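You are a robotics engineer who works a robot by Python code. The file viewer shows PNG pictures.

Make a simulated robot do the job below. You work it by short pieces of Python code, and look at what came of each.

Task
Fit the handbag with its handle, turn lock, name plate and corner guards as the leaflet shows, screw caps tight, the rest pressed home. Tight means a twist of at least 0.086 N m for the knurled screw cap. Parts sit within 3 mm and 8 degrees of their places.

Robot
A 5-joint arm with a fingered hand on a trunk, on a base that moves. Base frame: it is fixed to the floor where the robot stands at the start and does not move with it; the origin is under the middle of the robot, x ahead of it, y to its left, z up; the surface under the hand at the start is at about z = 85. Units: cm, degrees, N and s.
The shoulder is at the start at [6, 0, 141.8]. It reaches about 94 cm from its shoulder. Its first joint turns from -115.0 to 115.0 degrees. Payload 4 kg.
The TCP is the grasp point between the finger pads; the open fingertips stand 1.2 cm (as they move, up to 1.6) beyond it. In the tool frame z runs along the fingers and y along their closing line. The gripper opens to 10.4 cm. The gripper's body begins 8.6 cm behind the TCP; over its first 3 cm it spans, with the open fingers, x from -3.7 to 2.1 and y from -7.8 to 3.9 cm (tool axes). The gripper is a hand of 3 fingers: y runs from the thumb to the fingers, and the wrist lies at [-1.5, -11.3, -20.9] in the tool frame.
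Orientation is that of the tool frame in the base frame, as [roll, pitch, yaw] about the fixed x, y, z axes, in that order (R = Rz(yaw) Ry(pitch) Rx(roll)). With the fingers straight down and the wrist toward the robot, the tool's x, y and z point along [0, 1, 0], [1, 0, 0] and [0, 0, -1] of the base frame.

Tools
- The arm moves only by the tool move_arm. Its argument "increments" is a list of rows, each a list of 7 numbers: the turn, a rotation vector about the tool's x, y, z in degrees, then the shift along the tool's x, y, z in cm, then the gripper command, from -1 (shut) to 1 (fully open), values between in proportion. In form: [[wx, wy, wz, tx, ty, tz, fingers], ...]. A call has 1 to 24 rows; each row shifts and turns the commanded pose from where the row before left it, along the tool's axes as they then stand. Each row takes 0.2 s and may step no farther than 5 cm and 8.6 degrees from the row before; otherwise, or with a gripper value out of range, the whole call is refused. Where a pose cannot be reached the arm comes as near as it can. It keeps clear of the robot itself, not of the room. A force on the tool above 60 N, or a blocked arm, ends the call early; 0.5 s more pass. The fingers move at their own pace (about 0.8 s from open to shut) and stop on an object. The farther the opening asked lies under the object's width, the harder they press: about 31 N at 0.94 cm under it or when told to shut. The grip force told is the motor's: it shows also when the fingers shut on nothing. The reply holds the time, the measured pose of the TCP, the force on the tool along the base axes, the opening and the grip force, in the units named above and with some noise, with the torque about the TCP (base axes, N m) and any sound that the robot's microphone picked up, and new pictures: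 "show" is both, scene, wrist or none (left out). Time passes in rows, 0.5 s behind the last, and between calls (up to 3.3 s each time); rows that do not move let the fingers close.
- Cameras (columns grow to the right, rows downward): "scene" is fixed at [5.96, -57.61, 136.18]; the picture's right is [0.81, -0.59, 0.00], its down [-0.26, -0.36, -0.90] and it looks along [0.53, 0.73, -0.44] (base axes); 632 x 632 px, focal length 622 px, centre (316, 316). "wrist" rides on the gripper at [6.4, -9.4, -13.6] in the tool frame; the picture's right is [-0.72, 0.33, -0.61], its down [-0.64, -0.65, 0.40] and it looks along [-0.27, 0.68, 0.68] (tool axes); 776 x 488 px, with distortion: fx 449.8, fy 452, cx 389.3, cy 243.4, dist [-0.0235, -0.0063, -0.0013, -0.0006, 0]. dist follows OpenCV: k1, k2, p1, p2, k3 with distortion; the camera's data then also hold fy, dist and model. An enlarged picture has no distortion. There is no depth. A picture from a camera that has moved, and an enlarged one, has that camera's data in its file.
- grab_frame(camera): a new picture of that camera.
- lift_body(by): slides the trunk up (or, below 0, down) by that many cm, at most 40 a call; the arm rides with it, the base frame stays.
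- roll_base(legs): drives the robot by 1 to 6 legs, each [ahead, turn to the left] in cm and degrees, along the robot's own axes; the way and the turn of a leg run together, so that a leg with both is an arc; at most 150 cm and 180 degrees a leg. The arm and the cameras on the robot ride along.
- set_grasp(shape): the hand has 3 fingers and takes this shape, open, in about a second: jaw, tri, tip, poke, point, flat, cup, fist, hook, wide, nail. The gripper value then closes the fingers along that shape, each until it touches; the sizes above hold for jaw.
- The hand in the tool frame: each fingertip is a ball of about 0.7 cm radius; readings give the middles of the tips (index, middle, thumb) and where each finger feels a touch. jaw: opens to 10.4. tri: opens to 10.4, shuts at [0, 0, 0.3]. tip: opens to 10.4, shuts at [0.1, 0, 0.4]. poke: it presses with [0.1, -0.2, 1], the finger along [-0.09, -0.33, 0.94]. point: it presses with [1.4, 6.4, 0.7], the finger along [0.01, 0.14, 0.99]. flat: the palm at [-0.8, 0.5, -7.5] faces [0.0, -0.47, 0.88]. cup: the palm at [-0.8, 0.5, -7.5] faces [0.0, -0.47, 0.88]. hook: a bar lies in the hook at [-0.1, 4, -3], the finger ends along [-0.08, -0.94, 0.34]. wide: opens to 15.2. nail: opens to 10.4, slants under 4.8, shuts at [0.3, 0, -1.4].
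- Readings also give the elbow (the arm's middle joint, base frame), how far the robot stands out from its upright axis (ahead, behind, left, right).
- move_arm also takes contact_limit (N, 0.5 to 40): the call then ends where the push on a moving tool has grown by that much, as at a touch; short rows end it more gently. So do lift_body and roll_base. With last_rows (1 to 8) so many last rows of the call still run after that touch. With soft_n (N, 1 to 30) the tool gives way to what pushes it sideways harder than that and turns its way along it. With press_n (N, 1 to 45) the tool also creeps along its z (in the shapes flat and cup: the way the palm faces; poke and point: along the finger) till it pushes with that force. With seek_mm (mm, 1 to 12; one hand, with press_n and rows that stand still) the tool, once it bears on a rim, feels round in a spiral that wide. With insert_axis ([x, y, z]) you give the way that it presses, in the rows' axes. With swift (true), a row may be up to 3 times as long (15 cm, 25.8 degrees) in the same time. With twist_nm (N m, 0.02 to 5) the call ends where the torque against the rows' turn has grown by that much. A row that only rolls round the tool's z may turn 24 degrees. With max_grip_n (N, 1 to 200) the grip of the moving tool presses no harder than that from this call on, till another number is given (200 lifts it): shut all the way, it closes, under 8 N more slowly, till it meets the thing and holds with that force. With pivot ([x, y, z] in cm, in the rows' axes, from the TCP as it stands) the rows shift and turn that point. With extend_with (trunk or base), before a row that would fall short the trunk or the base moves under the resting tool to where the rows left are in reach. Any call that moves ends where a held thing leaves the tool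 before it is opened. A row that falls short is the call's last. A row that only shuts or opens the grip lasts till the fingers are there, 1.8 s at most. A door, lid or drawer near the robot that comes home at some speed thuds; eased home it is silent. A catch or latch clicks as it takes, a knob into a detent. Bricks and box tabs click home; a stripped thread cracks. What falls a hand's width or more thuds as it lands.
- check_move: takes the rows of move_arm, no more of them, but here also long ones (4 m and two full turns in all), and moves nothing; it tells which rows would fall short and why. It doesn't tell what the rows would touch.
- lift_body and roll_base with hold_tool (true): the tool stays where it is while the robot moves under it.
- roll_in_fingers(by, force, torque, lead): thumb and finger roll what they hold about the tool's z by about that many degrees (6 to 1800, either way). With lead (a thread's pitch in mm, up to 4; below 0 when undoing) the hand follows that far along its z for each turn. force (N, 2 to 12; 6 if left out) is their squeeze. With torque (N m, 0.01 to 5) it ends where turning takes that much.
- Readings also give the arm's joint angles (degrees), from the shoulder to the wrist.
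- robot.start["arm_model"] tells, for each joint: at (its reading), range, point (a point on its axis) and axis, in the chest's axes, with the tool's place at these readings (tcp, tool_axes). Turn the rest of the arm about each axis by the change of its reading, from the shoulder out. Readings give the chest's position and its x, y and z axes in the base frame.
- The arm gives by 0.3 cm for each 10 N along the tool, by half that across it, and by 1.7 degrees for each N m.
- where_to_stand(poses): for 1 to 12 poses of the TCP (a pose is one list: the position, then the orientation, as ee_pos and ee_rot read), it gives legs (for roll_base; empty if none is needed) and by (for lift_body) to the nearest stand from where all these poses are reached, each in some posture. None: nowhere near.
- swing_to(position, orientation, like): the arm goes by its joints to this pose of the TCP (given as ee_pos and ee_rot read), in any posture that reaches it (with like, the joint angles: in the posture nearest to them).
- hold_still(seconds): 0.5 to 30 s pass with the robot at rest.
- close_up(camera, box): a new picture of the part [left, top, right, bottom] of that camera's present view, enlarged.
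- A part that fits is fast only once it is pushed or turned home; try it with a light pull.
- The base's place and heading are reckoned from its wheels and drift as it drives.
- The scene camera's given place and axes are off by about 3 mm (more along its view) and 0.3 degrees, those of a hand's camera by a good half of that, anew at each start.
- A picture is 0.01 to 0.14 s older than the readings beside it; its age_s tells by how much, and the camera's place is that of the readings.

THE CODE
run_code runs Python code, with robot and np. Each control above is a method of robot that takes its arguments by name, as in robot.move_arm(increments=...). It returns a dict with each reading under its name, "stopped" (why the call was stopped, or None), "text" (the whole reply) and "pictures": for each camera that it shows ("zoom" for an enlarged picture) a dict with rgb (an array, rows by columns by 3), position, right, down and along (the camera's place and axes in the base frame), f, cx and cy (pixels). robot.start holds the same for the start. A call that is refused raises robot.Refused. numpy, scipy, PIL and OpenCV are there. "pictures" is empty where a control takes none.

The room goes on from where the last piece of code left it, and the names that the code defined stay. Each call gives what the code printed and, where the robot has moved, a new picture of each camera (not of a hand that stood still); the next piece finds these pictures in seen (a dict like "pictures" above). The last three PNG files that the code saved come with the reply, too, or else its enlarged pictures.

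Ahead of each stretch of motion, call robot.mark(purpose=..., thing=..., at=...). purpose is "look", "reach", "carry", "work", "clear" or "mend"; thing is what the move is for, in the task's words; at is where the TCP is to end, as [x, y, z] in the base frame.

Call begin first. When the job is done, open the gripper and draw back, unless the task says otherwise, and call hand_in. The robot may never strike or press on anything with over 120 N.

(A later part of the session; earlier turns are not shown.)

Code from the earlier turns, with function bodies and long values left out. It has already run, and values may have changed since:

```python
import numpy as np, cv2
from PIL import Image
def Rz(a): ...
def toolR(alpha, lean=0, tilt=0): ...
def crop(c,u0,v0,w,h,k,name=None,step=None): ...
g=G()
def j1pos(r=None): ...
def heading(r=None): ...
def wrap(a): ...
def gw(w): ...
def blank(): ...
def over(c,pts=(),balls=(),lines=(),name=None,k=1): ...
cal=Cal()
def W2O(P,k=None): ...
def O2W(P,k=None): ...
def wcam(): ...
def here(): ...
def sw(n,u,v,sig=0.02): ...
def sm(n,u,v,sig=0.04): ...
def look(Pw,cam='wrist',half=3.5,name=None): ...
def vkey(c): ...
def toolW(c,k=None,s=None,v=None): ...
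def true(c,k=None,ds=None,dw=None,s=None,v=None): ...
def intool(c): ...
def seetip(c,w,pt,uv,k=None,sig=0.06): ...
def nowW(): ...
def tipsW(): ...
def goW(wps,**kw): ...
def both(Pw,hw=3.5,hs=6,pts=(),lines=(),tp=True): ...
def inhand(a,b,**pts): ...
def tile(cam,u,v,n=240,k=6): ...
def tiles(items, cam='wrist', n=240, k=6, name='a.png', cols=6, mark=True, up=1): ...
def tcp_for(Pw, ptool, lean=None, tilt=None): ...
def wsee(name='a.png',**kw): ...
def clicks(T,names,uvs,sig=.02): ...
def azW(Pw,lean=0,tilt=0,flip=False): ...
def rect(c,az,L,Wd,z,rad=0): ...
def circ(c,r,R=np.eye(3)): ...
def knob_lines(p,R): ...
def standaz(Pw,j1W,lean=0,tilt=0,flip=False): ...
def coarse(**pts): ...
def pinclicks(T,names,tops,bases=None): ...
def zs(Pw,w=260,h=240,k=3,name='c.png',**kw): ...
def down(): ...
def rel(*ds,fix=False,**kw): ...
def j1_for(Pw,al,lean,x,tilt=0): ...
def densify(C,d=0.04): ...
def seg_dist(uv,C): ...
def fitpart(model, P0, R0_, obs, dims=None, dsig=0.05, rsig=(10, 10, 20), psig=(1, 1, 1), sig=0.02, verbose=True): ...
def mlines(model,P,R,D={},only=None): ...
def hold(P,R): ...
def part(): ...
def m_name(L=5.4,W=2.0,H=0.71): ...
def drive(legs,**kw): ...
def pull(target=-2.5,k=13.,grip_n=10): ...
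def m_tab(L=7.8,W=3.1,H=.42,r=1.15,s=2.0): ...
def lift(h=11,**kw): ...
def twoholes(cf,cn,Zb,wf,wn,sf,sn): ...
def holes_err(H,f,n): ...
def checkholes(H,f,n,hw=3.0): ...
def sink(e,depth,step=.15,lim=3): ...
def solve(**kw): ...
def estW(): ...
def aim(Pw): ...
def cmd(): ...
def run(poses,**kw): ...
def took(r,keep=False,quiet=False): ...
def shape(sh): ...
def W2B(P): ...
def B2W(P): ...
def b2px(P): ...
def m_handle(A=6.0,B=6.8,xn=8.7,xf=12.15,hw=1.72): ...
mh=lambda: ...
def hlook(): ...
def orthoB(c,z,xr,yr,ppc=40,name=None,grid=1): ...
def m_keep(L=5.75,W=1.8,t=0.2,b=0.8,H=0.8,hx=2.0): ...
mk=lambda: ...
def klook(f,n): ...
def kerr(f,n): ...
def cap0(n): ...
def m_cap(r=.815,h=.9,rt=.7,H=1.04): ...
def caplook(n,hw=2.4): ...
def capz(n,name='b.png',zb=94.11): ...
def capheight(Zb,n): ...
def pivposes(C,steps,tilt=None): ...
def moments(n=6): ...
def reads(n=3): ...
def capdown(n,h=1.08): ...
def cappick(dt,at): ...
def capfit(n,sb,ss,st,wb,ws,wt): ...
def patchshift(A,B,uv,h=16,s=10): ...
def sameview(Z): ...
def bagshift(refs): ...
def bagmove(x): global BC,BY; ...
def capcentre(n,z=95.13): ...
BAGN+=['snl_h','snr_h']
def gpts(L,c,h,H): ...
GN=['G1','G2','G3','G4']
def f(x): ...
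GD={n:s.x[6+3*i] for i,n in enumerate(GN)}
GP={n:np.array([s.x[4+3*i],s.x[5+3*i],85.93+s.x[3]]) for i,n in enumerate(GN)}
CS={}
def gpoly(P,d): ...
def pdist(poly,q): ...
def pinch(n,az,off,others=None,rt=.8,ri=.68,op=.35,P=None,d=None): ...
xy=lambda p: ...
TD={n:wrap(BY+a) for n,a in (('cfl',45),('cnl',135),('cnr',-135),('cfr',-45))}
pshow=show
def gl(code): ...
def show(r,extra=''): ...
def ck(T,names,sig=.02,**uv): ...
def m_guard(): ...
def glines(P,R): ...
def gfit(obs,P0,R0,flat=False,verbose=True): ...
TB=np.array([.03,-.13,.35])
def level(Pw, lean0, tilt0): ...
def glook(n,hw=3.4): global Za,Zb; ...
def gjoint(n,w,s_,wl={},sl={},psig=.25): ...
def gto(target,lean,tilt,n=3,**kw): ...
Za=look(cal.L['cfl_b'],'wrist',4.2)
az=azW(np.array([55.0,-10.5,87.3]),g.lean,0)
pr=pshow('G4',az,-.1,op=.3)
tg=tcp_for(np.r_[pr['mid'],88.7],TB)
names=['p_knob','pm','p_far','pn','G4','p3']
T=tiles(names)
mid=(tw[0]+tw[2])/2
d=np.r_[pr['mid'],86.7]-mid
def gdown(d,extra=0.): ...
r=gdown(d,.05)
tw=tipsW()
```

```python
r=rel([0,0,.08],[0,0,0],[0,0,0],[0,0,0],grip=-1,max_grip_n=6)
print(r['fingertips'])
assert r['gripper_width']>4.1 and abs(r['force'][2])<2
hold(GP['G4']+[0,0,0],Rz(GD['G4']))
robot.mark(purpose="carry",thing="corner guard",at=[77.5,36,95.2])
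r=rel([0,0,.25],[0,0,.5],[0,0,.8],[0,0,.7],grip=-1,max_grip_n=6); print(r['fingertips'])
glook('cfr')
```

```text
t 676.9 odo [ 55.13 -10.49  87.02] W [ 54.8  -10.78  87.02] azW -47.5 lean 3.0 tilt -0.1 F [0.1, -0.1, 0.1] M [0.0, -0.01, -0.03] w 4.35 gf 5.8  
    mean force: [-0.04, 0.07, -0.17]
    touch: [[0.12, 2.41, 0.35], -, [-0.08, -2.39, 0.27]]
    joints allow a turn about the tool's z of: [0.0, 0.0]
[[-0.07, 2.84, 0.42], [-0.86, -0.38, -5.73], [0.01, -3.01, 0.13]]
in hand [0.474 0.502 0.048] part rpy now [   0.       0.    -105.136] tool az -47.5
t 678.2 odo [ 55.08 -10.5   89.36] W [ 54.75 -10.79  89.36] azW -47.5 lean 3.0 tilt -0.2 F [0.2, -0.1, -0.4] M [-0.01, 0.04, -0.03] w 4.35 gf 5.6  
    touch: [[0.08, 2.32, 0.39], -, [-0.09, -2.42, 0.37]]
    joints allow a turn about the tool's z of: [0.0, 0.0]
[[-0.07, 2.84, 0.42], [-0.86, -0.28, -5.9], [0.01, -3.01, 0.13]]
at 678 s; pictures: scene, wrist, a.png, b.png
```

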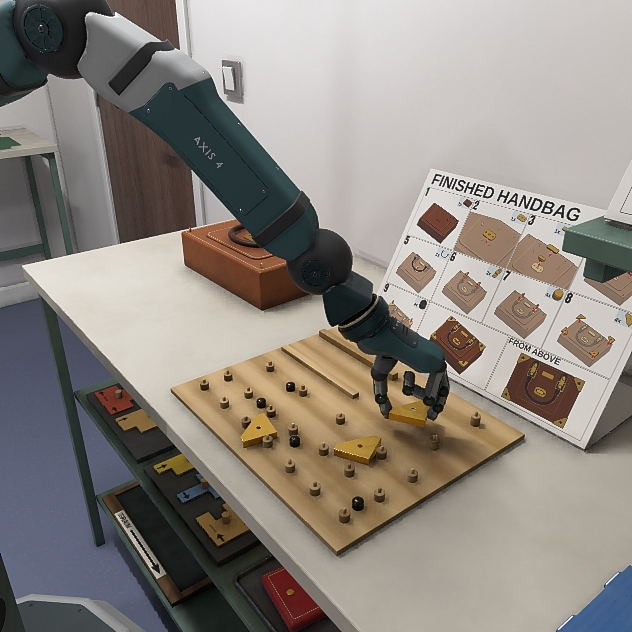

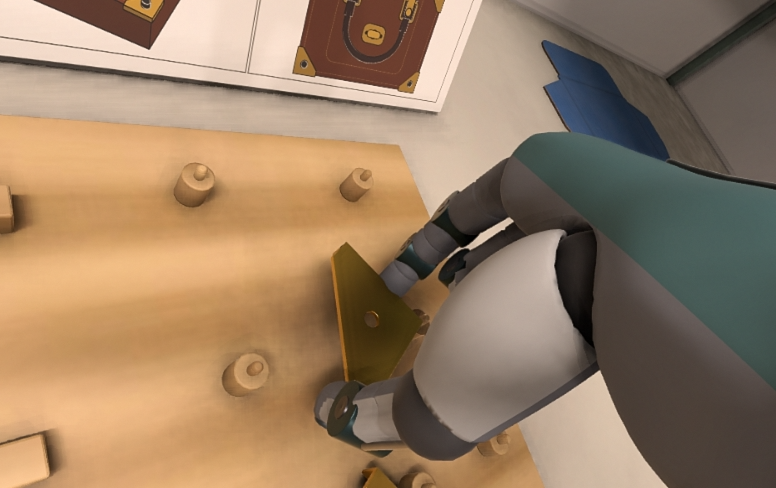

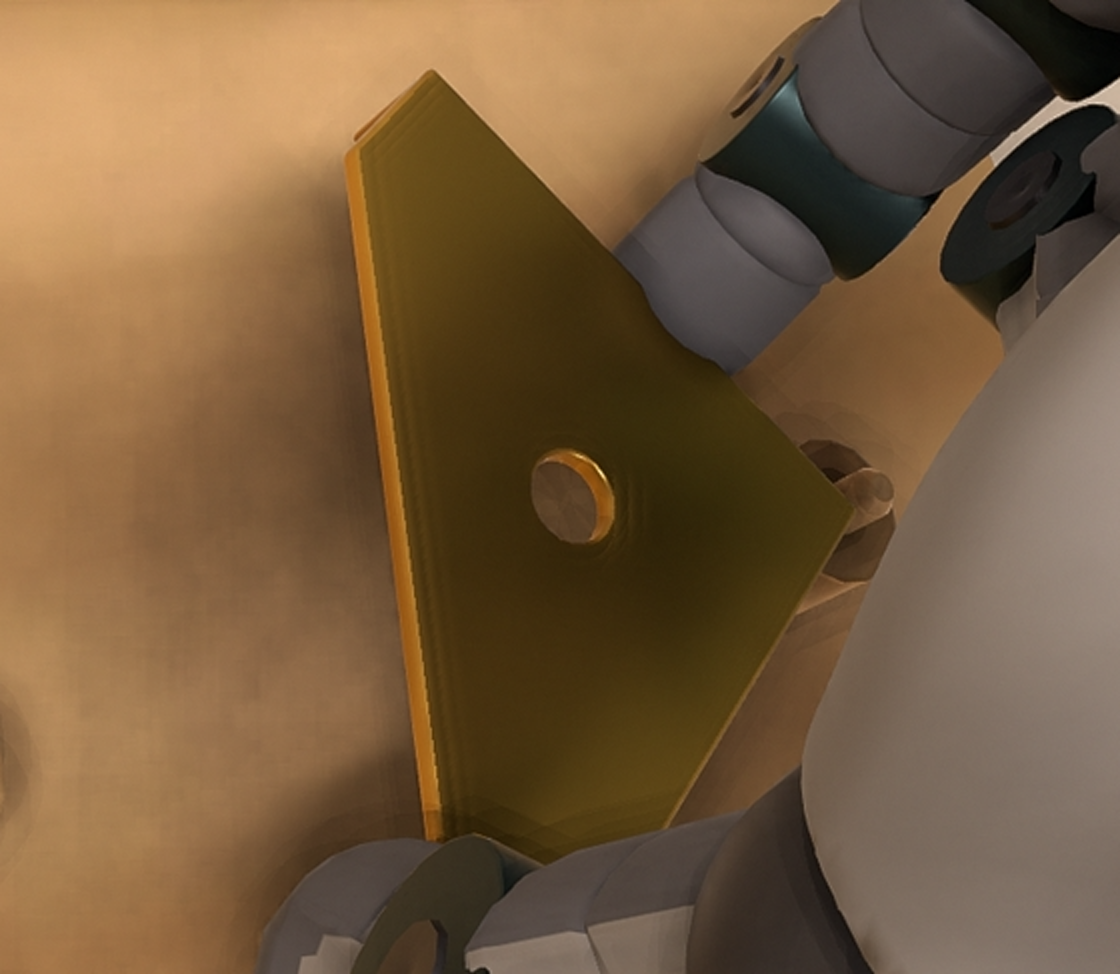

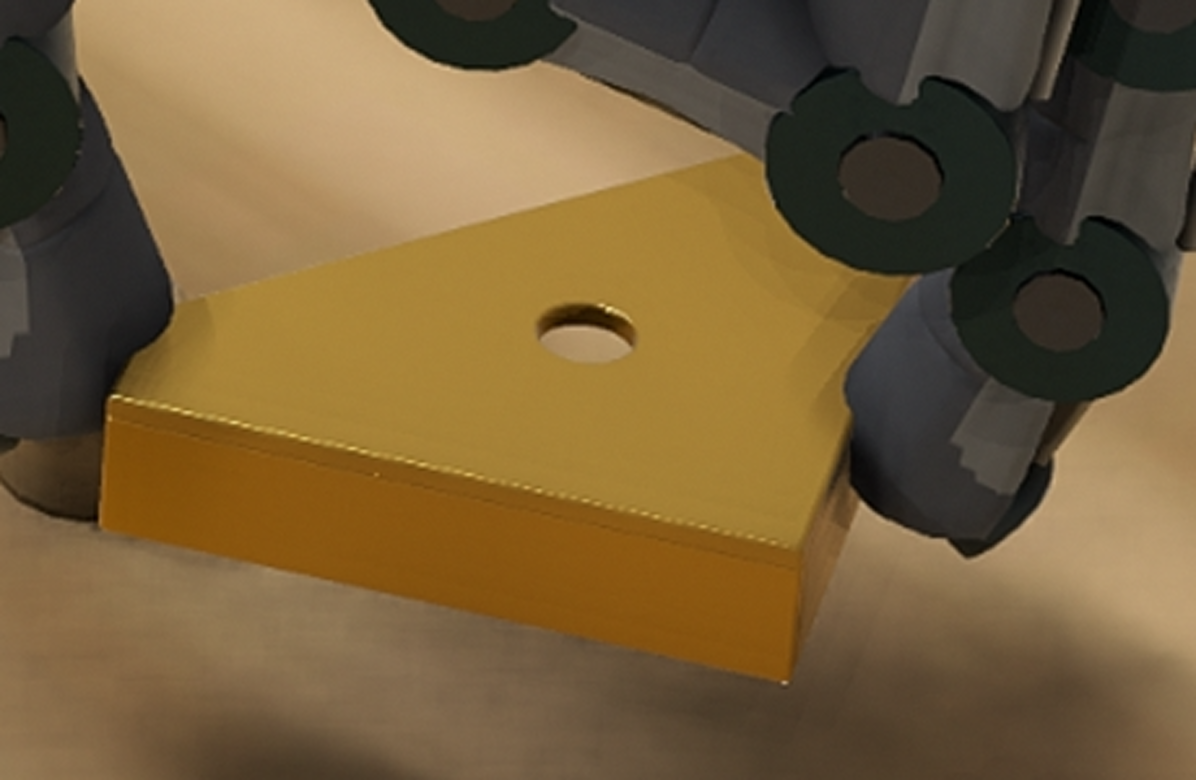

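```python
Pg,Rg,e=gjoint('cfr',dict(C=(853,511),A1=(433,68),A2=(359,149),O=(573,496),eB=[(668,822),(760,667)],hyp=[(438,810)]),
   dict(C=(803,544),Cb=(792,685),B1=(108,395),B1b=(99,527),O=(588,333),hyp=[(200,298),(735,155)]))
g.hoff=np.zeros(3)
(le,ti),yw=level(Pg,3,0); print(le,ti,yw)
Rl=toolR(azW(Pg,le,ti),le,ti); rho=wrap(yw-azW(Pg,le,ti)); azp=TD['cfr']-rho; print('rho',rho,'az place',azp)
Tp=cal.L['cfr_t']-toolR(azp,le,ti)@g.Pt
for x in (0,3,4.2,5.8): print(x,j1_for(Tp,azp,le,x,ti))
print(O2W(j1pos()),O2W(g.st['chest position']),heading()+cal.stand[cal.k][2],robot.start['stands out'])
for r in g.log:
    if r['time_s']>400 and r['time_s']<402: print(r['stands out'])
print([ (round(r['time_s']),r['robot x, y, heading']) for i,r in enumerate(g.log) if i and abs(r['robot x, y, heading'][2]-g.log[i-1]['robot x, y, heading'][2])+abs(r['robot x, y, heading'][1]-g.log[i-1]['robot x, y, heading'][1])>1.5])
```

```text
guard [ 55.215 -10.826  89.377] rpy [  -0.1    0.2 -102.4] want yaw -41.7 rms 0.012 max 0.030 sd [0.12 0.11 0.11 0.35 0.28 0.21] hand off [-0.11 -0.05  0.07] in hand [0.37 0.45 0.01]
 to pin [22.596 46.351  4.673]
2.8734515431068886 -0.2860278243898766 -101.91182049280475
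rho -54.884685029958035 az place 13.21441140385943
0 (9.5, np.float64(69.9), np.float64(114.8))
3 (10.4, np.float64(66.8), np.float64(114.8))
4.2 (10.8, np.float64(65.6), np.float64(114.8))
5.8 (11.3, np.float64(63.9), np.float64(114.8))
[  3.857  35.013 119.85 ] [ -0.091  30.495 119.85 ] 48.85592346470647 [46.5, 28.6, 32.6, 32.6]
[73.0, 28.6, 32.6, 46.6]
[(29, [0.86, 42.24, 89.5]), (44, [0.23, 42.01, 46.0]), (62, [-8.97, 31.74, 45.7]), (81, [2.11, 49.3, 30.3]), (139, [1.27, 25.13, 88.4]), (154, [0.49, 7.22, 88.3]), (166, [1.4, 44.71, 88.6]), (180, [0.25, 0.95, 88.7]), (190, [1.19, 29.97, 88.7]), (204, [0.13, 0.21, 88.8]), (215, [0.67, 35.32, 88.8]), (228, [0.34, -14.2, 89.1]), (242, [0.8, 44.12, 89.4]), (262, [-0.52, -16.01, 89.3]), (280, [0.43, 30.86, 89.4]), (291, [0.49, 30.74, 48.7])]
at 678 s; pictures: a.png, b.png
```

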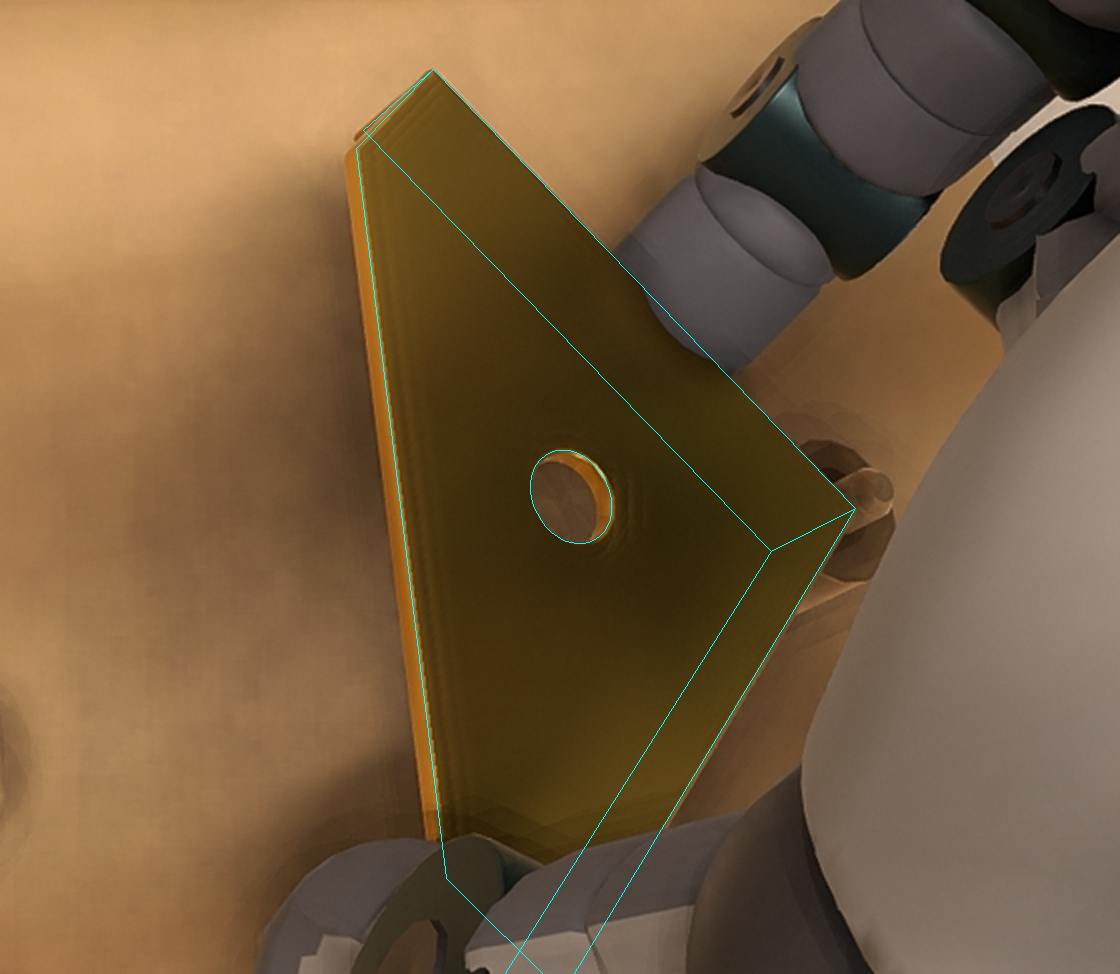

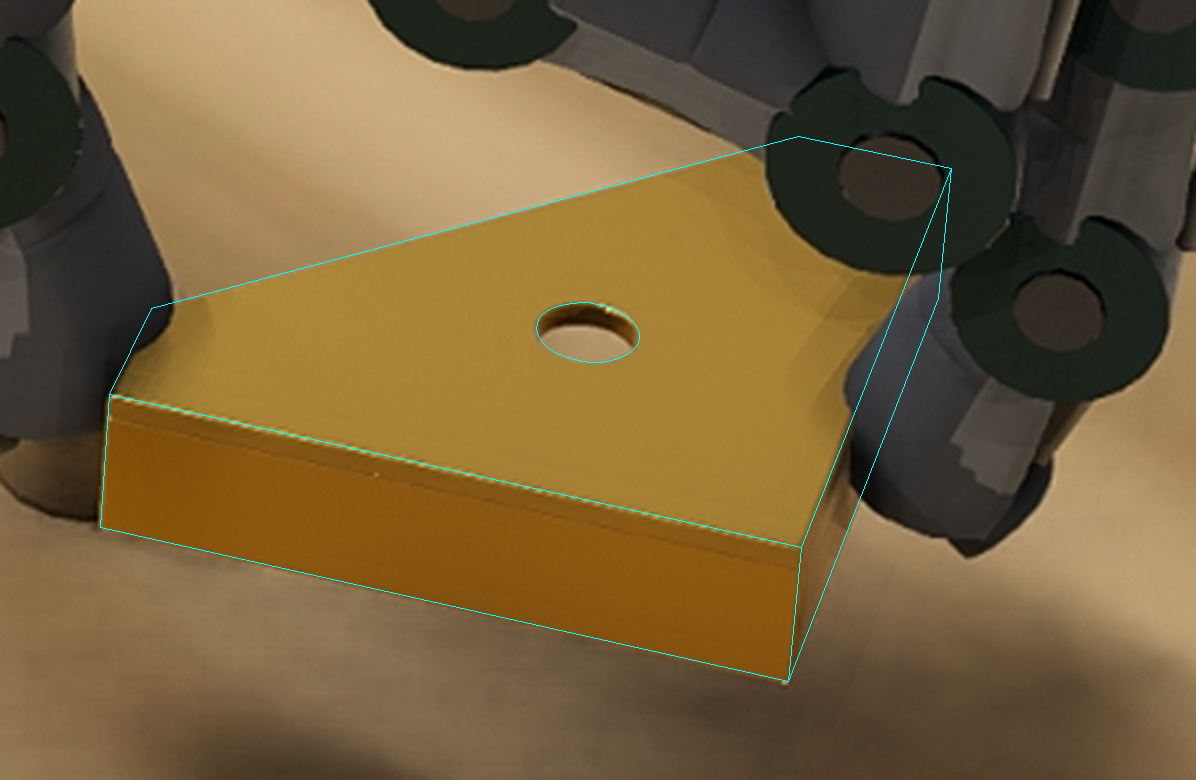

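```python
g.lean,g.tilt=2.9,0.
robot.mark(purpose="carry",thing="corner guard",at=[77.5,35.2,95.2])
r=goW([np.array([54.5,-9,95.]),np.array([57,15,99.]),np.array([58.6,42,99.])],grip=-1,max_grip_n=6,step=3.5)
r=drive([(0,42),(-24.2,0),(0,-42)])
print(r['gripper_width'],r.get('touch'))
blank() if False else None
Image.fromarray(g.cam['rgb']).save('a.png')
```

```text
t 682.5 odo [58.89 42.2  99.03] W [58.53 41.91 99.03] azW 1.5 lean 2.9 tilt -0.3 F [-0.7, -0.3, -1.5] M [-0.02, 0.0, -0.01] w 4.34 gf 5.6  
    touch: [[0.14, 2.45, 0.36], -, [-0.13, -2.36, 0.37]]
    joints allow a turn about the tool's z of: [0.0, 0.0]
t 688.2 odo [58.7  18.02 98.89] W [58.35 17.74 98.89] azW 2.1 lean 2.8 tilt -0.2 F [0.2, 0.1, -0.5] M [-0.01, 0.03, -0.02] w 4.16 gf 5.9  
    touch: [[-0.01, 2.26, 0.41], -, [-0.1, -2.36, 0.35]]
   J1 W [  3.791  10.559 119.789] base W [-0.127  6.015] heading W 49.24
4.16 [[-0.01, 2.26, 0.41], None, [-0.1, -2.36, 0.35]]
at 688 s; pictures: scene, wrist, a.png
```

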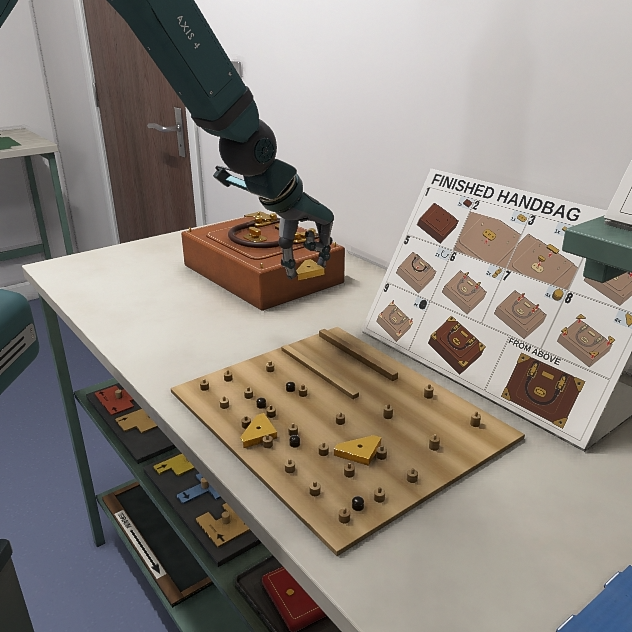

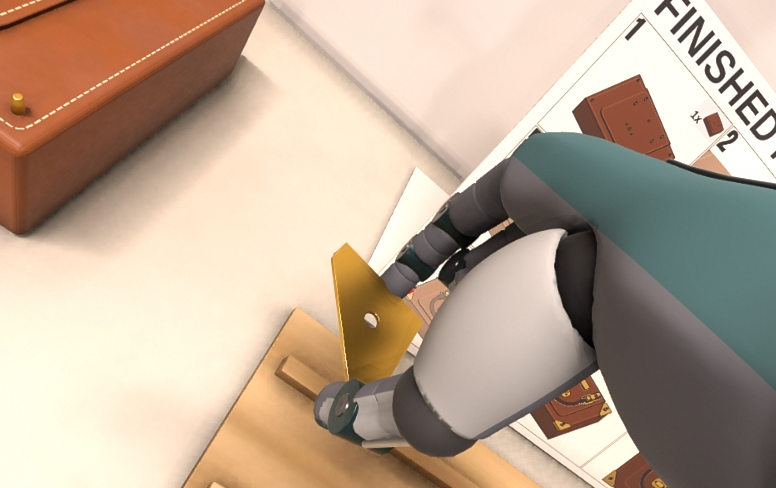

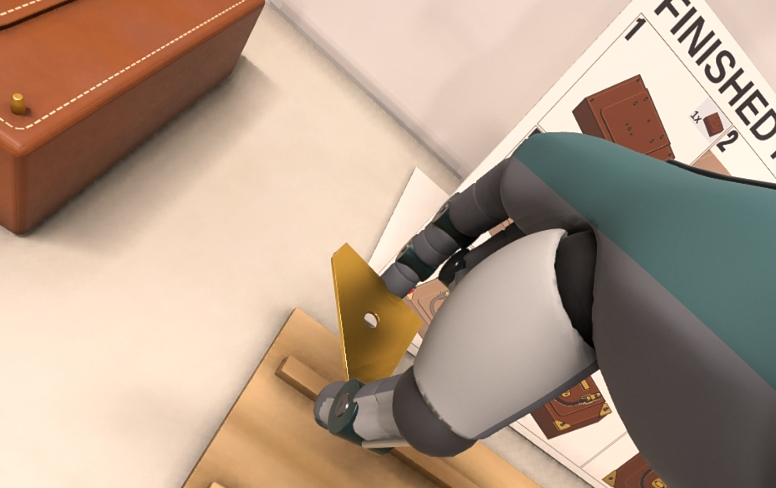

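```python
names=['cnr_t','cnr_b','board_fl','rail_b','rail_b2','rail_t3','leaf']; T=tiles(names,n=300,k=5,cols=4)
```

```text
at 688 s; pictures: a.png
```

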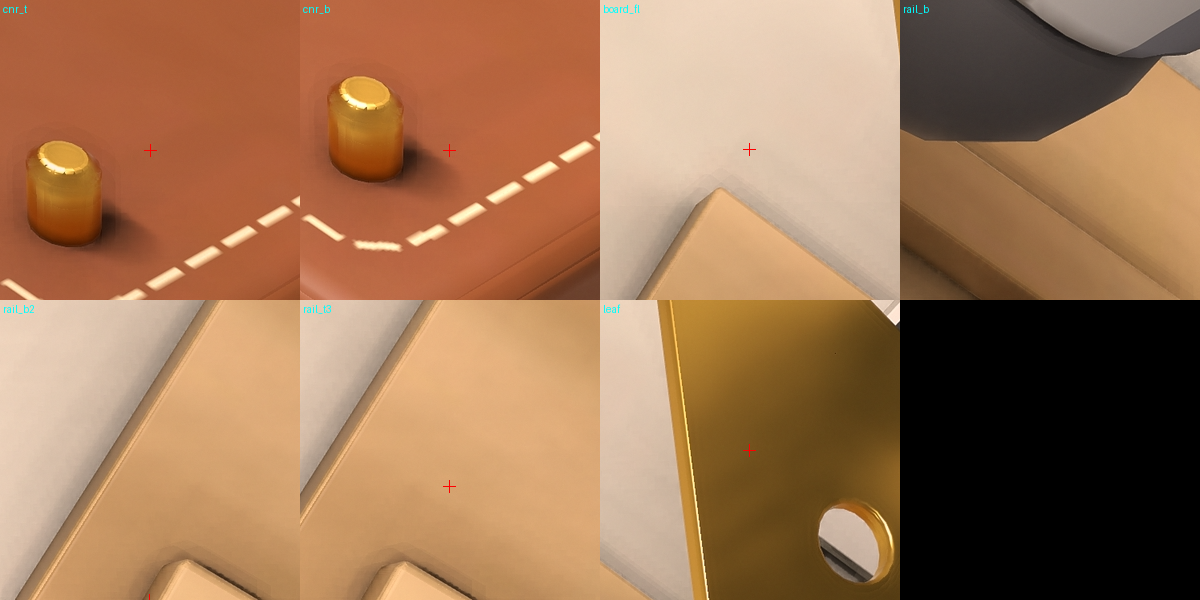

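```python
ck(T,names,cnr_t=(64,155),cnr_b=(366,160),sig=.02); ck(T,names,board_fl=(720,188),sig=.06)
solve(only=cal.k); print(O2W(j1pos()), nowW()[0], estW())
print(level(cal.L['cfr_t'],3,0),TD['cfr'])
```

```text
rms cm 0.027 worst [(('cnr_t', 18, 'W'), [-0.0, 0.02]), (('board_fl', 18, 'W'), [-0.03, -0.03]), (('cnr_b', 18, 'W'), [0.0, -0.01])]
stand 18 [ 0.647 -1.252  0.768] view [ 0.009 -0.009 -0.1   -0.005 -0.002  0.008]
[  4.717   9.681 119.789] [59.065 17.79  98.815] [59.065 17.79  98.815]
(array([ 2.873, -0.286]), np.float64(-40.52120319914713)) -41.670273626098606
at 688 s; pictures: none, as the robot has not moved
```

```python
g.lean,g.tilt=3.4,2.7
tg=tcp_for(cal.L['cfr_t']+[0,0,1.0],g.Pt); print(tg)
robot.mark(purpose="carry",thing="corner guard",at=[float(v) for v in W2O(tg-[0,0,1])])
r=goW([(np.array([66,29,99.]),3,1),(tg+[-1,-.6,2.8],g.lean,g.tilt),(tg,g.lean,g.tilt)],grip=-1,max_grip_n=6,step=3.0)
glook('cfr'); Image.open('a.png').save('c.png')
names=['sfr_c','sfl_c','snl_c','pr_t','pl_t','cfr_t']; T=tiles(names,n=360,k=5,cols=3)
```

```text
[77.455 35.066 95.058]
t 690.9 odo [77.26 35.22 95.15] W [77.51 35.   95.15] azW 13.1 lean 3.2 tilt 2.9 F [0.0, -0.1, -0.8] M [0.03, -0.01, 0.02] w 4.12 gf 6.3  
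    touch: [[-0.06, 2.31, 0.36], -, [-0.14, -2.39, 0.34]]
    joints allow a turn about the tool's z of: [0.0, 0.0]
at 691 s; pictures: scene, wrist, b.png, c.png, a.png
```

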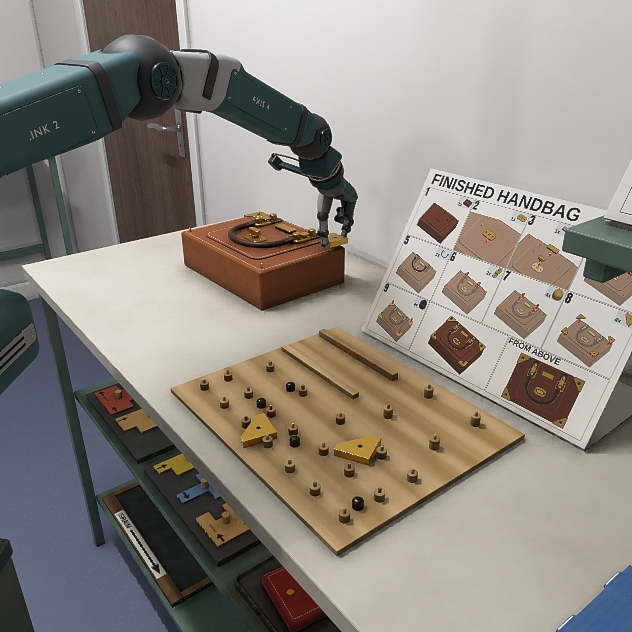

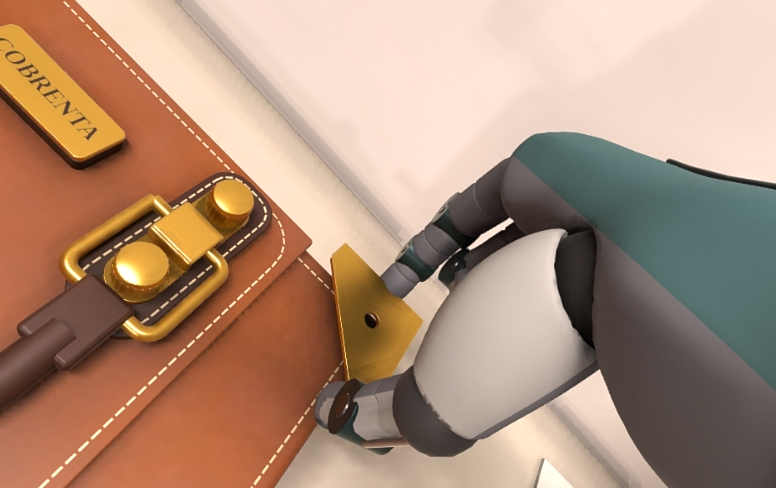

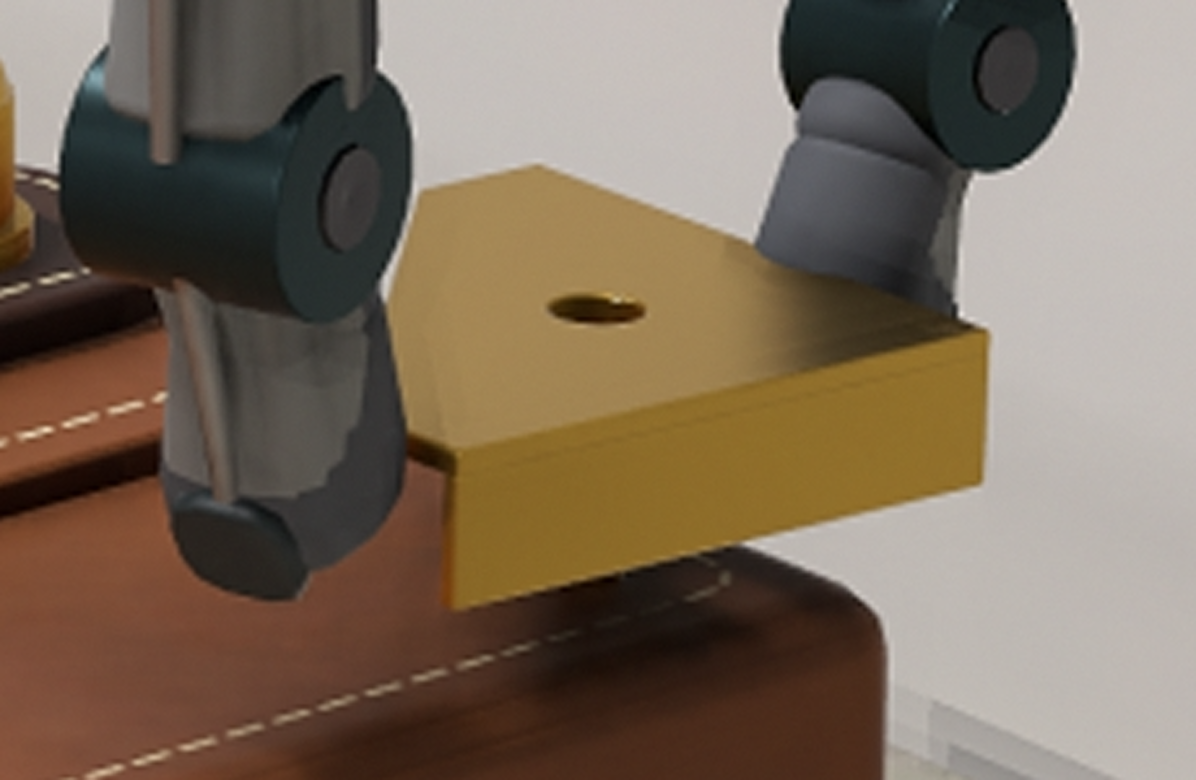

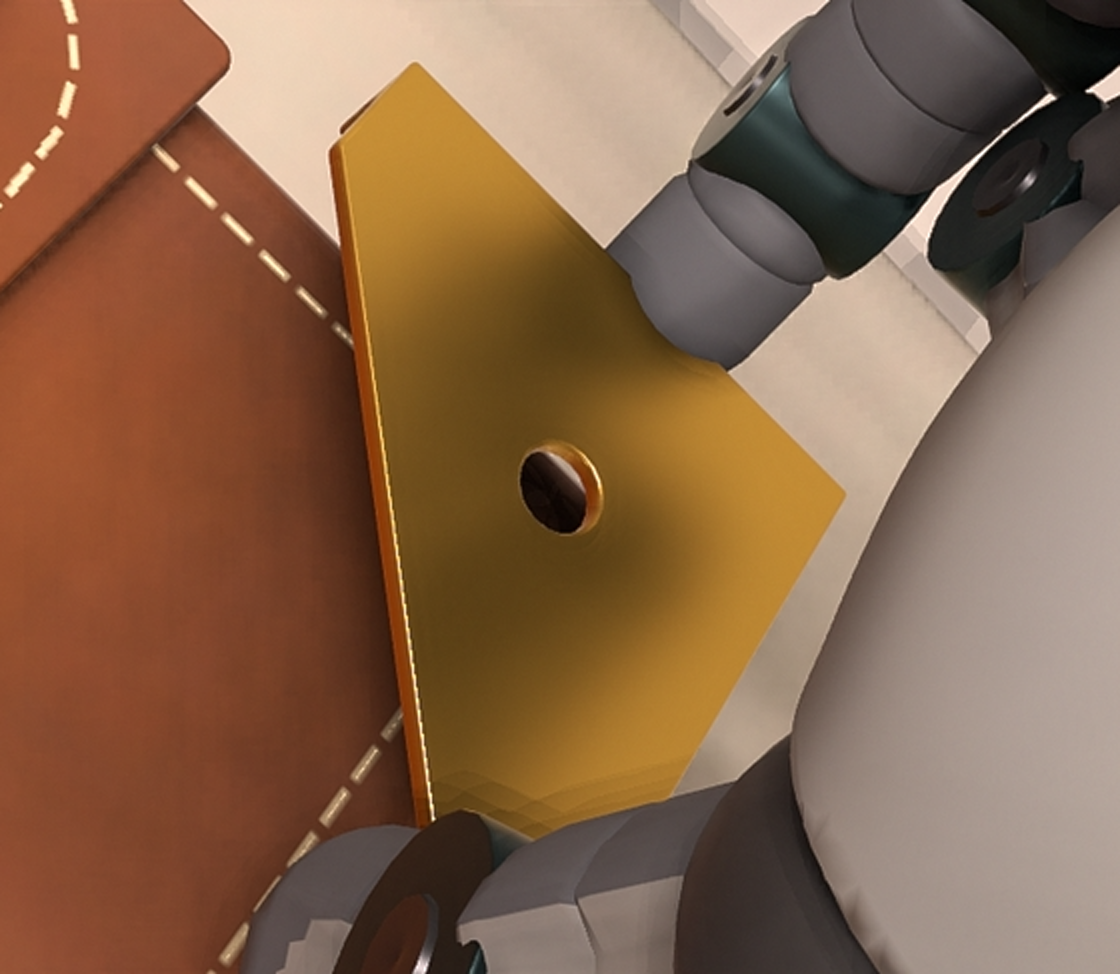

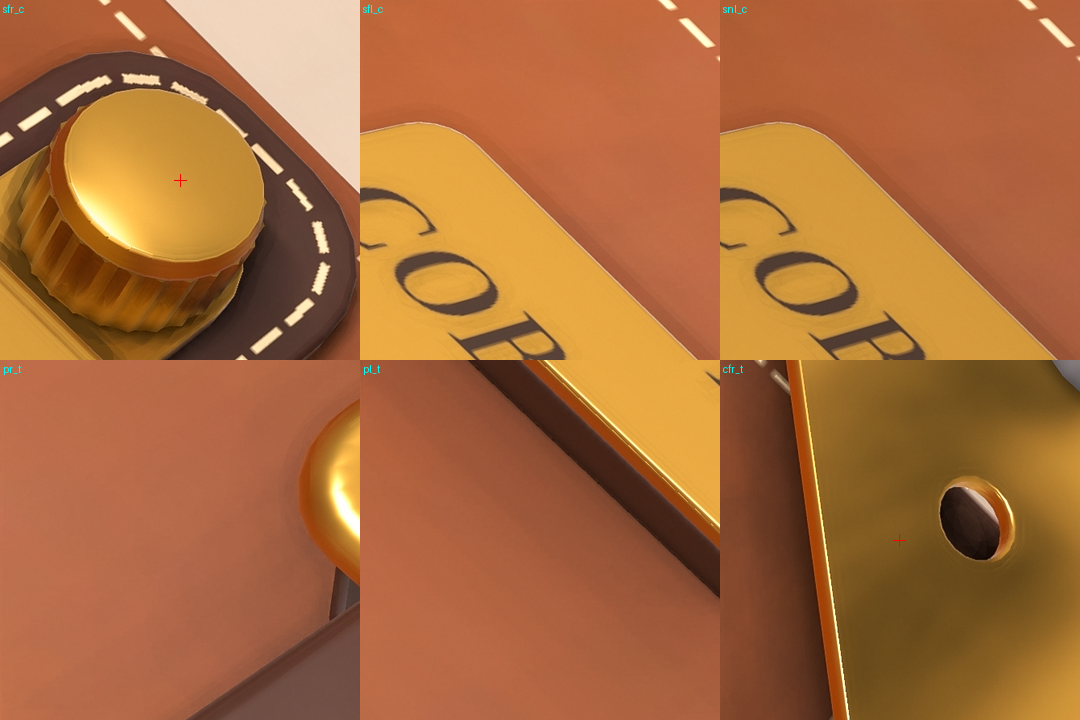

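```python
cal.L['snr_c']=cal.L['snr_t']*[1,1,0]+[0,0,95.15]; BAGN.append('snr_c')
x=bagshift([(CS['cnr'],[cal.L['cnr_t']-[0,0,.3],np.array([58.8,33,93.1])]),(CS['cnl'],[cal.L['cnl_t']-[0,0,.3],np.array([57.1,62.5,93.1])])])
names=['sfr_c','snr_c']; T=tiles(names,n=420,k=5,cols=2)
```

```text
bag shift [-0.035 -0.027  0.069] n 2 rms 0.015 [[0.25, 0.0], [-2.25, 4.0]]
at 691 s; pictures: a.png
```

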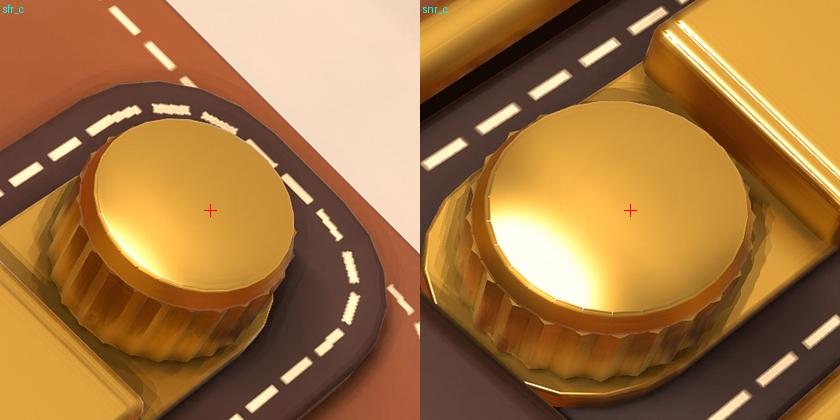

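```python
ck(T,names,sfr_c=(195,203),snr_c=(618,207)); solve(only=cal.k); print(nowW()[0])
Pg,Rg,e=gjoint('cfr',dict(C=(847,493),A1=(415,62),A2=(342,147),O=(562,486),eB=[(670,796),(760,640)],hyp=[(432,815)]),
   dict(C=(989,330),Cb=(982,484),B1=(455,453),B1b=(453,611),O=(597,308),A1=(540,165),A2=(420,190)),psig=.04)
print(level(cal.L['cfr_t'],3,0))
I=Image.new('RGB',(1400,700))
for i,n in enumerate(['cnl','cnr']):
    Z=look(cal.L[n+'_b'],'scene',6.3); Z=crop(Z,116,116,400,400,1.75)
    I.paste(over(true(Z),pts=[cal.L[n+'_t'],cal.L[n+'_b']]),(i*700,0))
I.save('c.png')
```

```text
rms cm 0.031 worst [(('board_fl', 18, 'W'), [-0.01, -0.06]), (('cnr_t', 18, 'W'), [-0.0, 0.02]), (('snr_c', 18, 'W'), [-0.01, -0.01])]
stand 18 [ 0.561 -1.049  0.593] view [-0.01   0.013  0.027  0.002  0.003 -0.019]
[77.482 34.838 95.095]
guard [77.761 35.305 95.144] rpy [ -2.4   1.2 -41.8] want yaw -41.7 rms 0.017 max 0.039 sd [0.04 0.04 0.03 0.23 0.24 0.18] hand off [-0.02  0.02  0.01] in hand [ 0.37  0.39 -0.04]
 to pin [ 0.05   0.22  -1.094]
(array([3.644, 0.212]), np.float64(-41.45922050166192))
at 691 s; pictures: a.png, b.png, c.png
```

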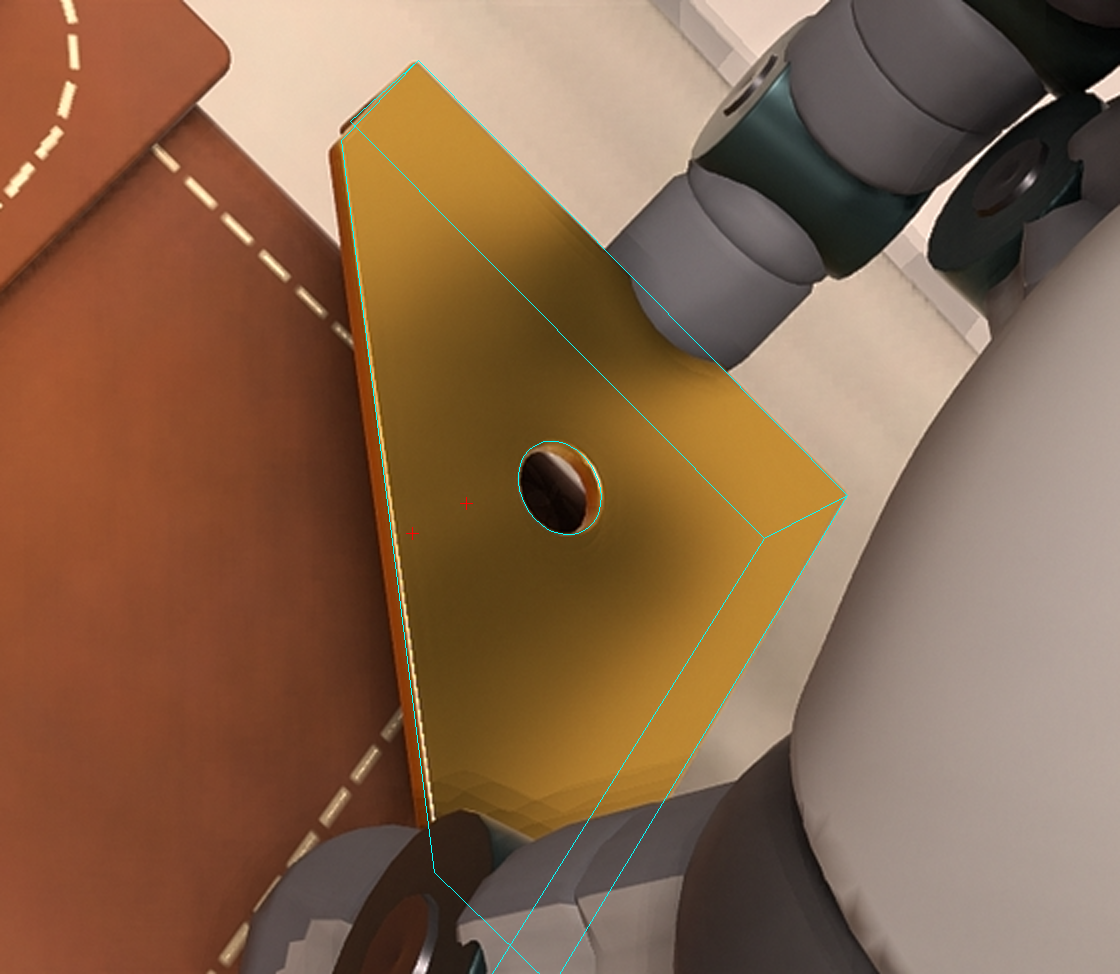

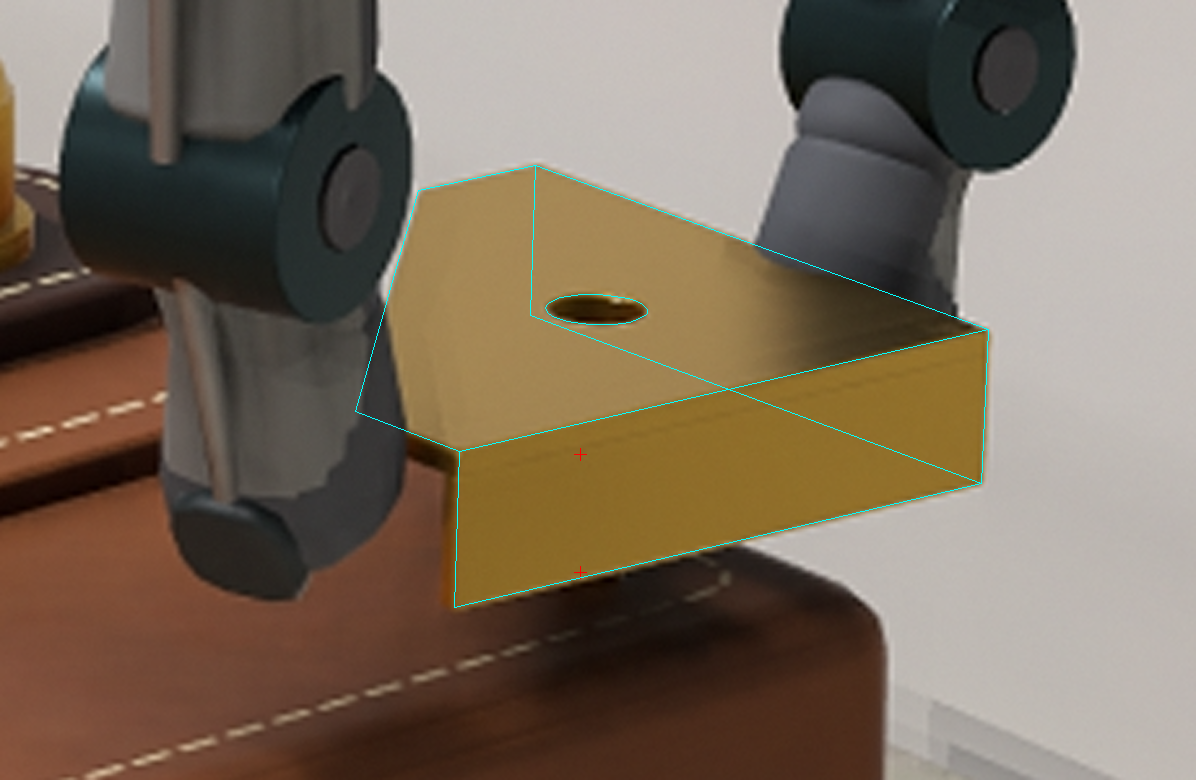

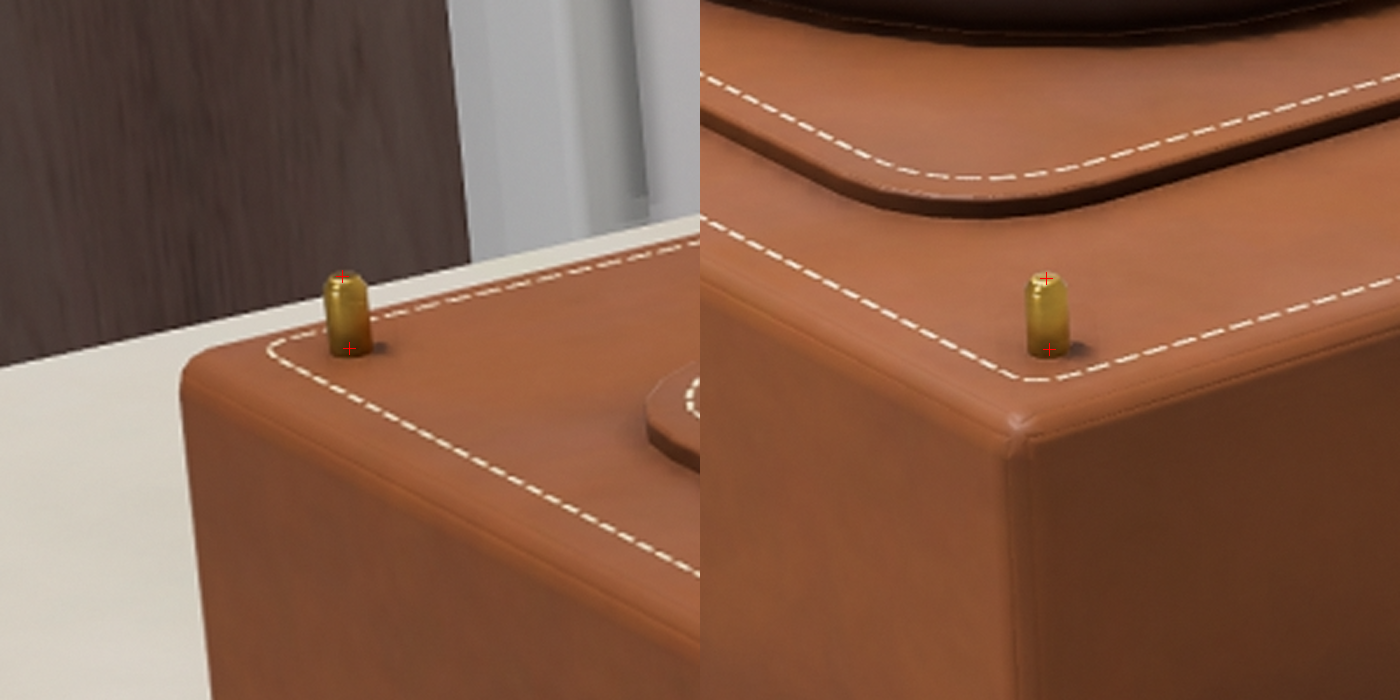

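```python
r=gto(cal.L['cfr_t']+[0.02,0,.36],3.4,3.5)
glook('cfr')
```

```text
t 692.0 odo [77.23 35.51 94.39] W [77.49 35.26 94.39] azW 13.0 lean 3.3 tilt 3.5 F [-0.1, -0.1, -1.2] M [0.03, -0.02, 0.01] w 4.11 gf 6.2  
    touch: [[0.03, 2.38, 0.43], -, [-0.2, -2.4, 0.28]]
    joints allow a turn about the tool's z of: [0.0, 0.0]
at 692 s; pictures: scene, wrist, a.png, b.png
```

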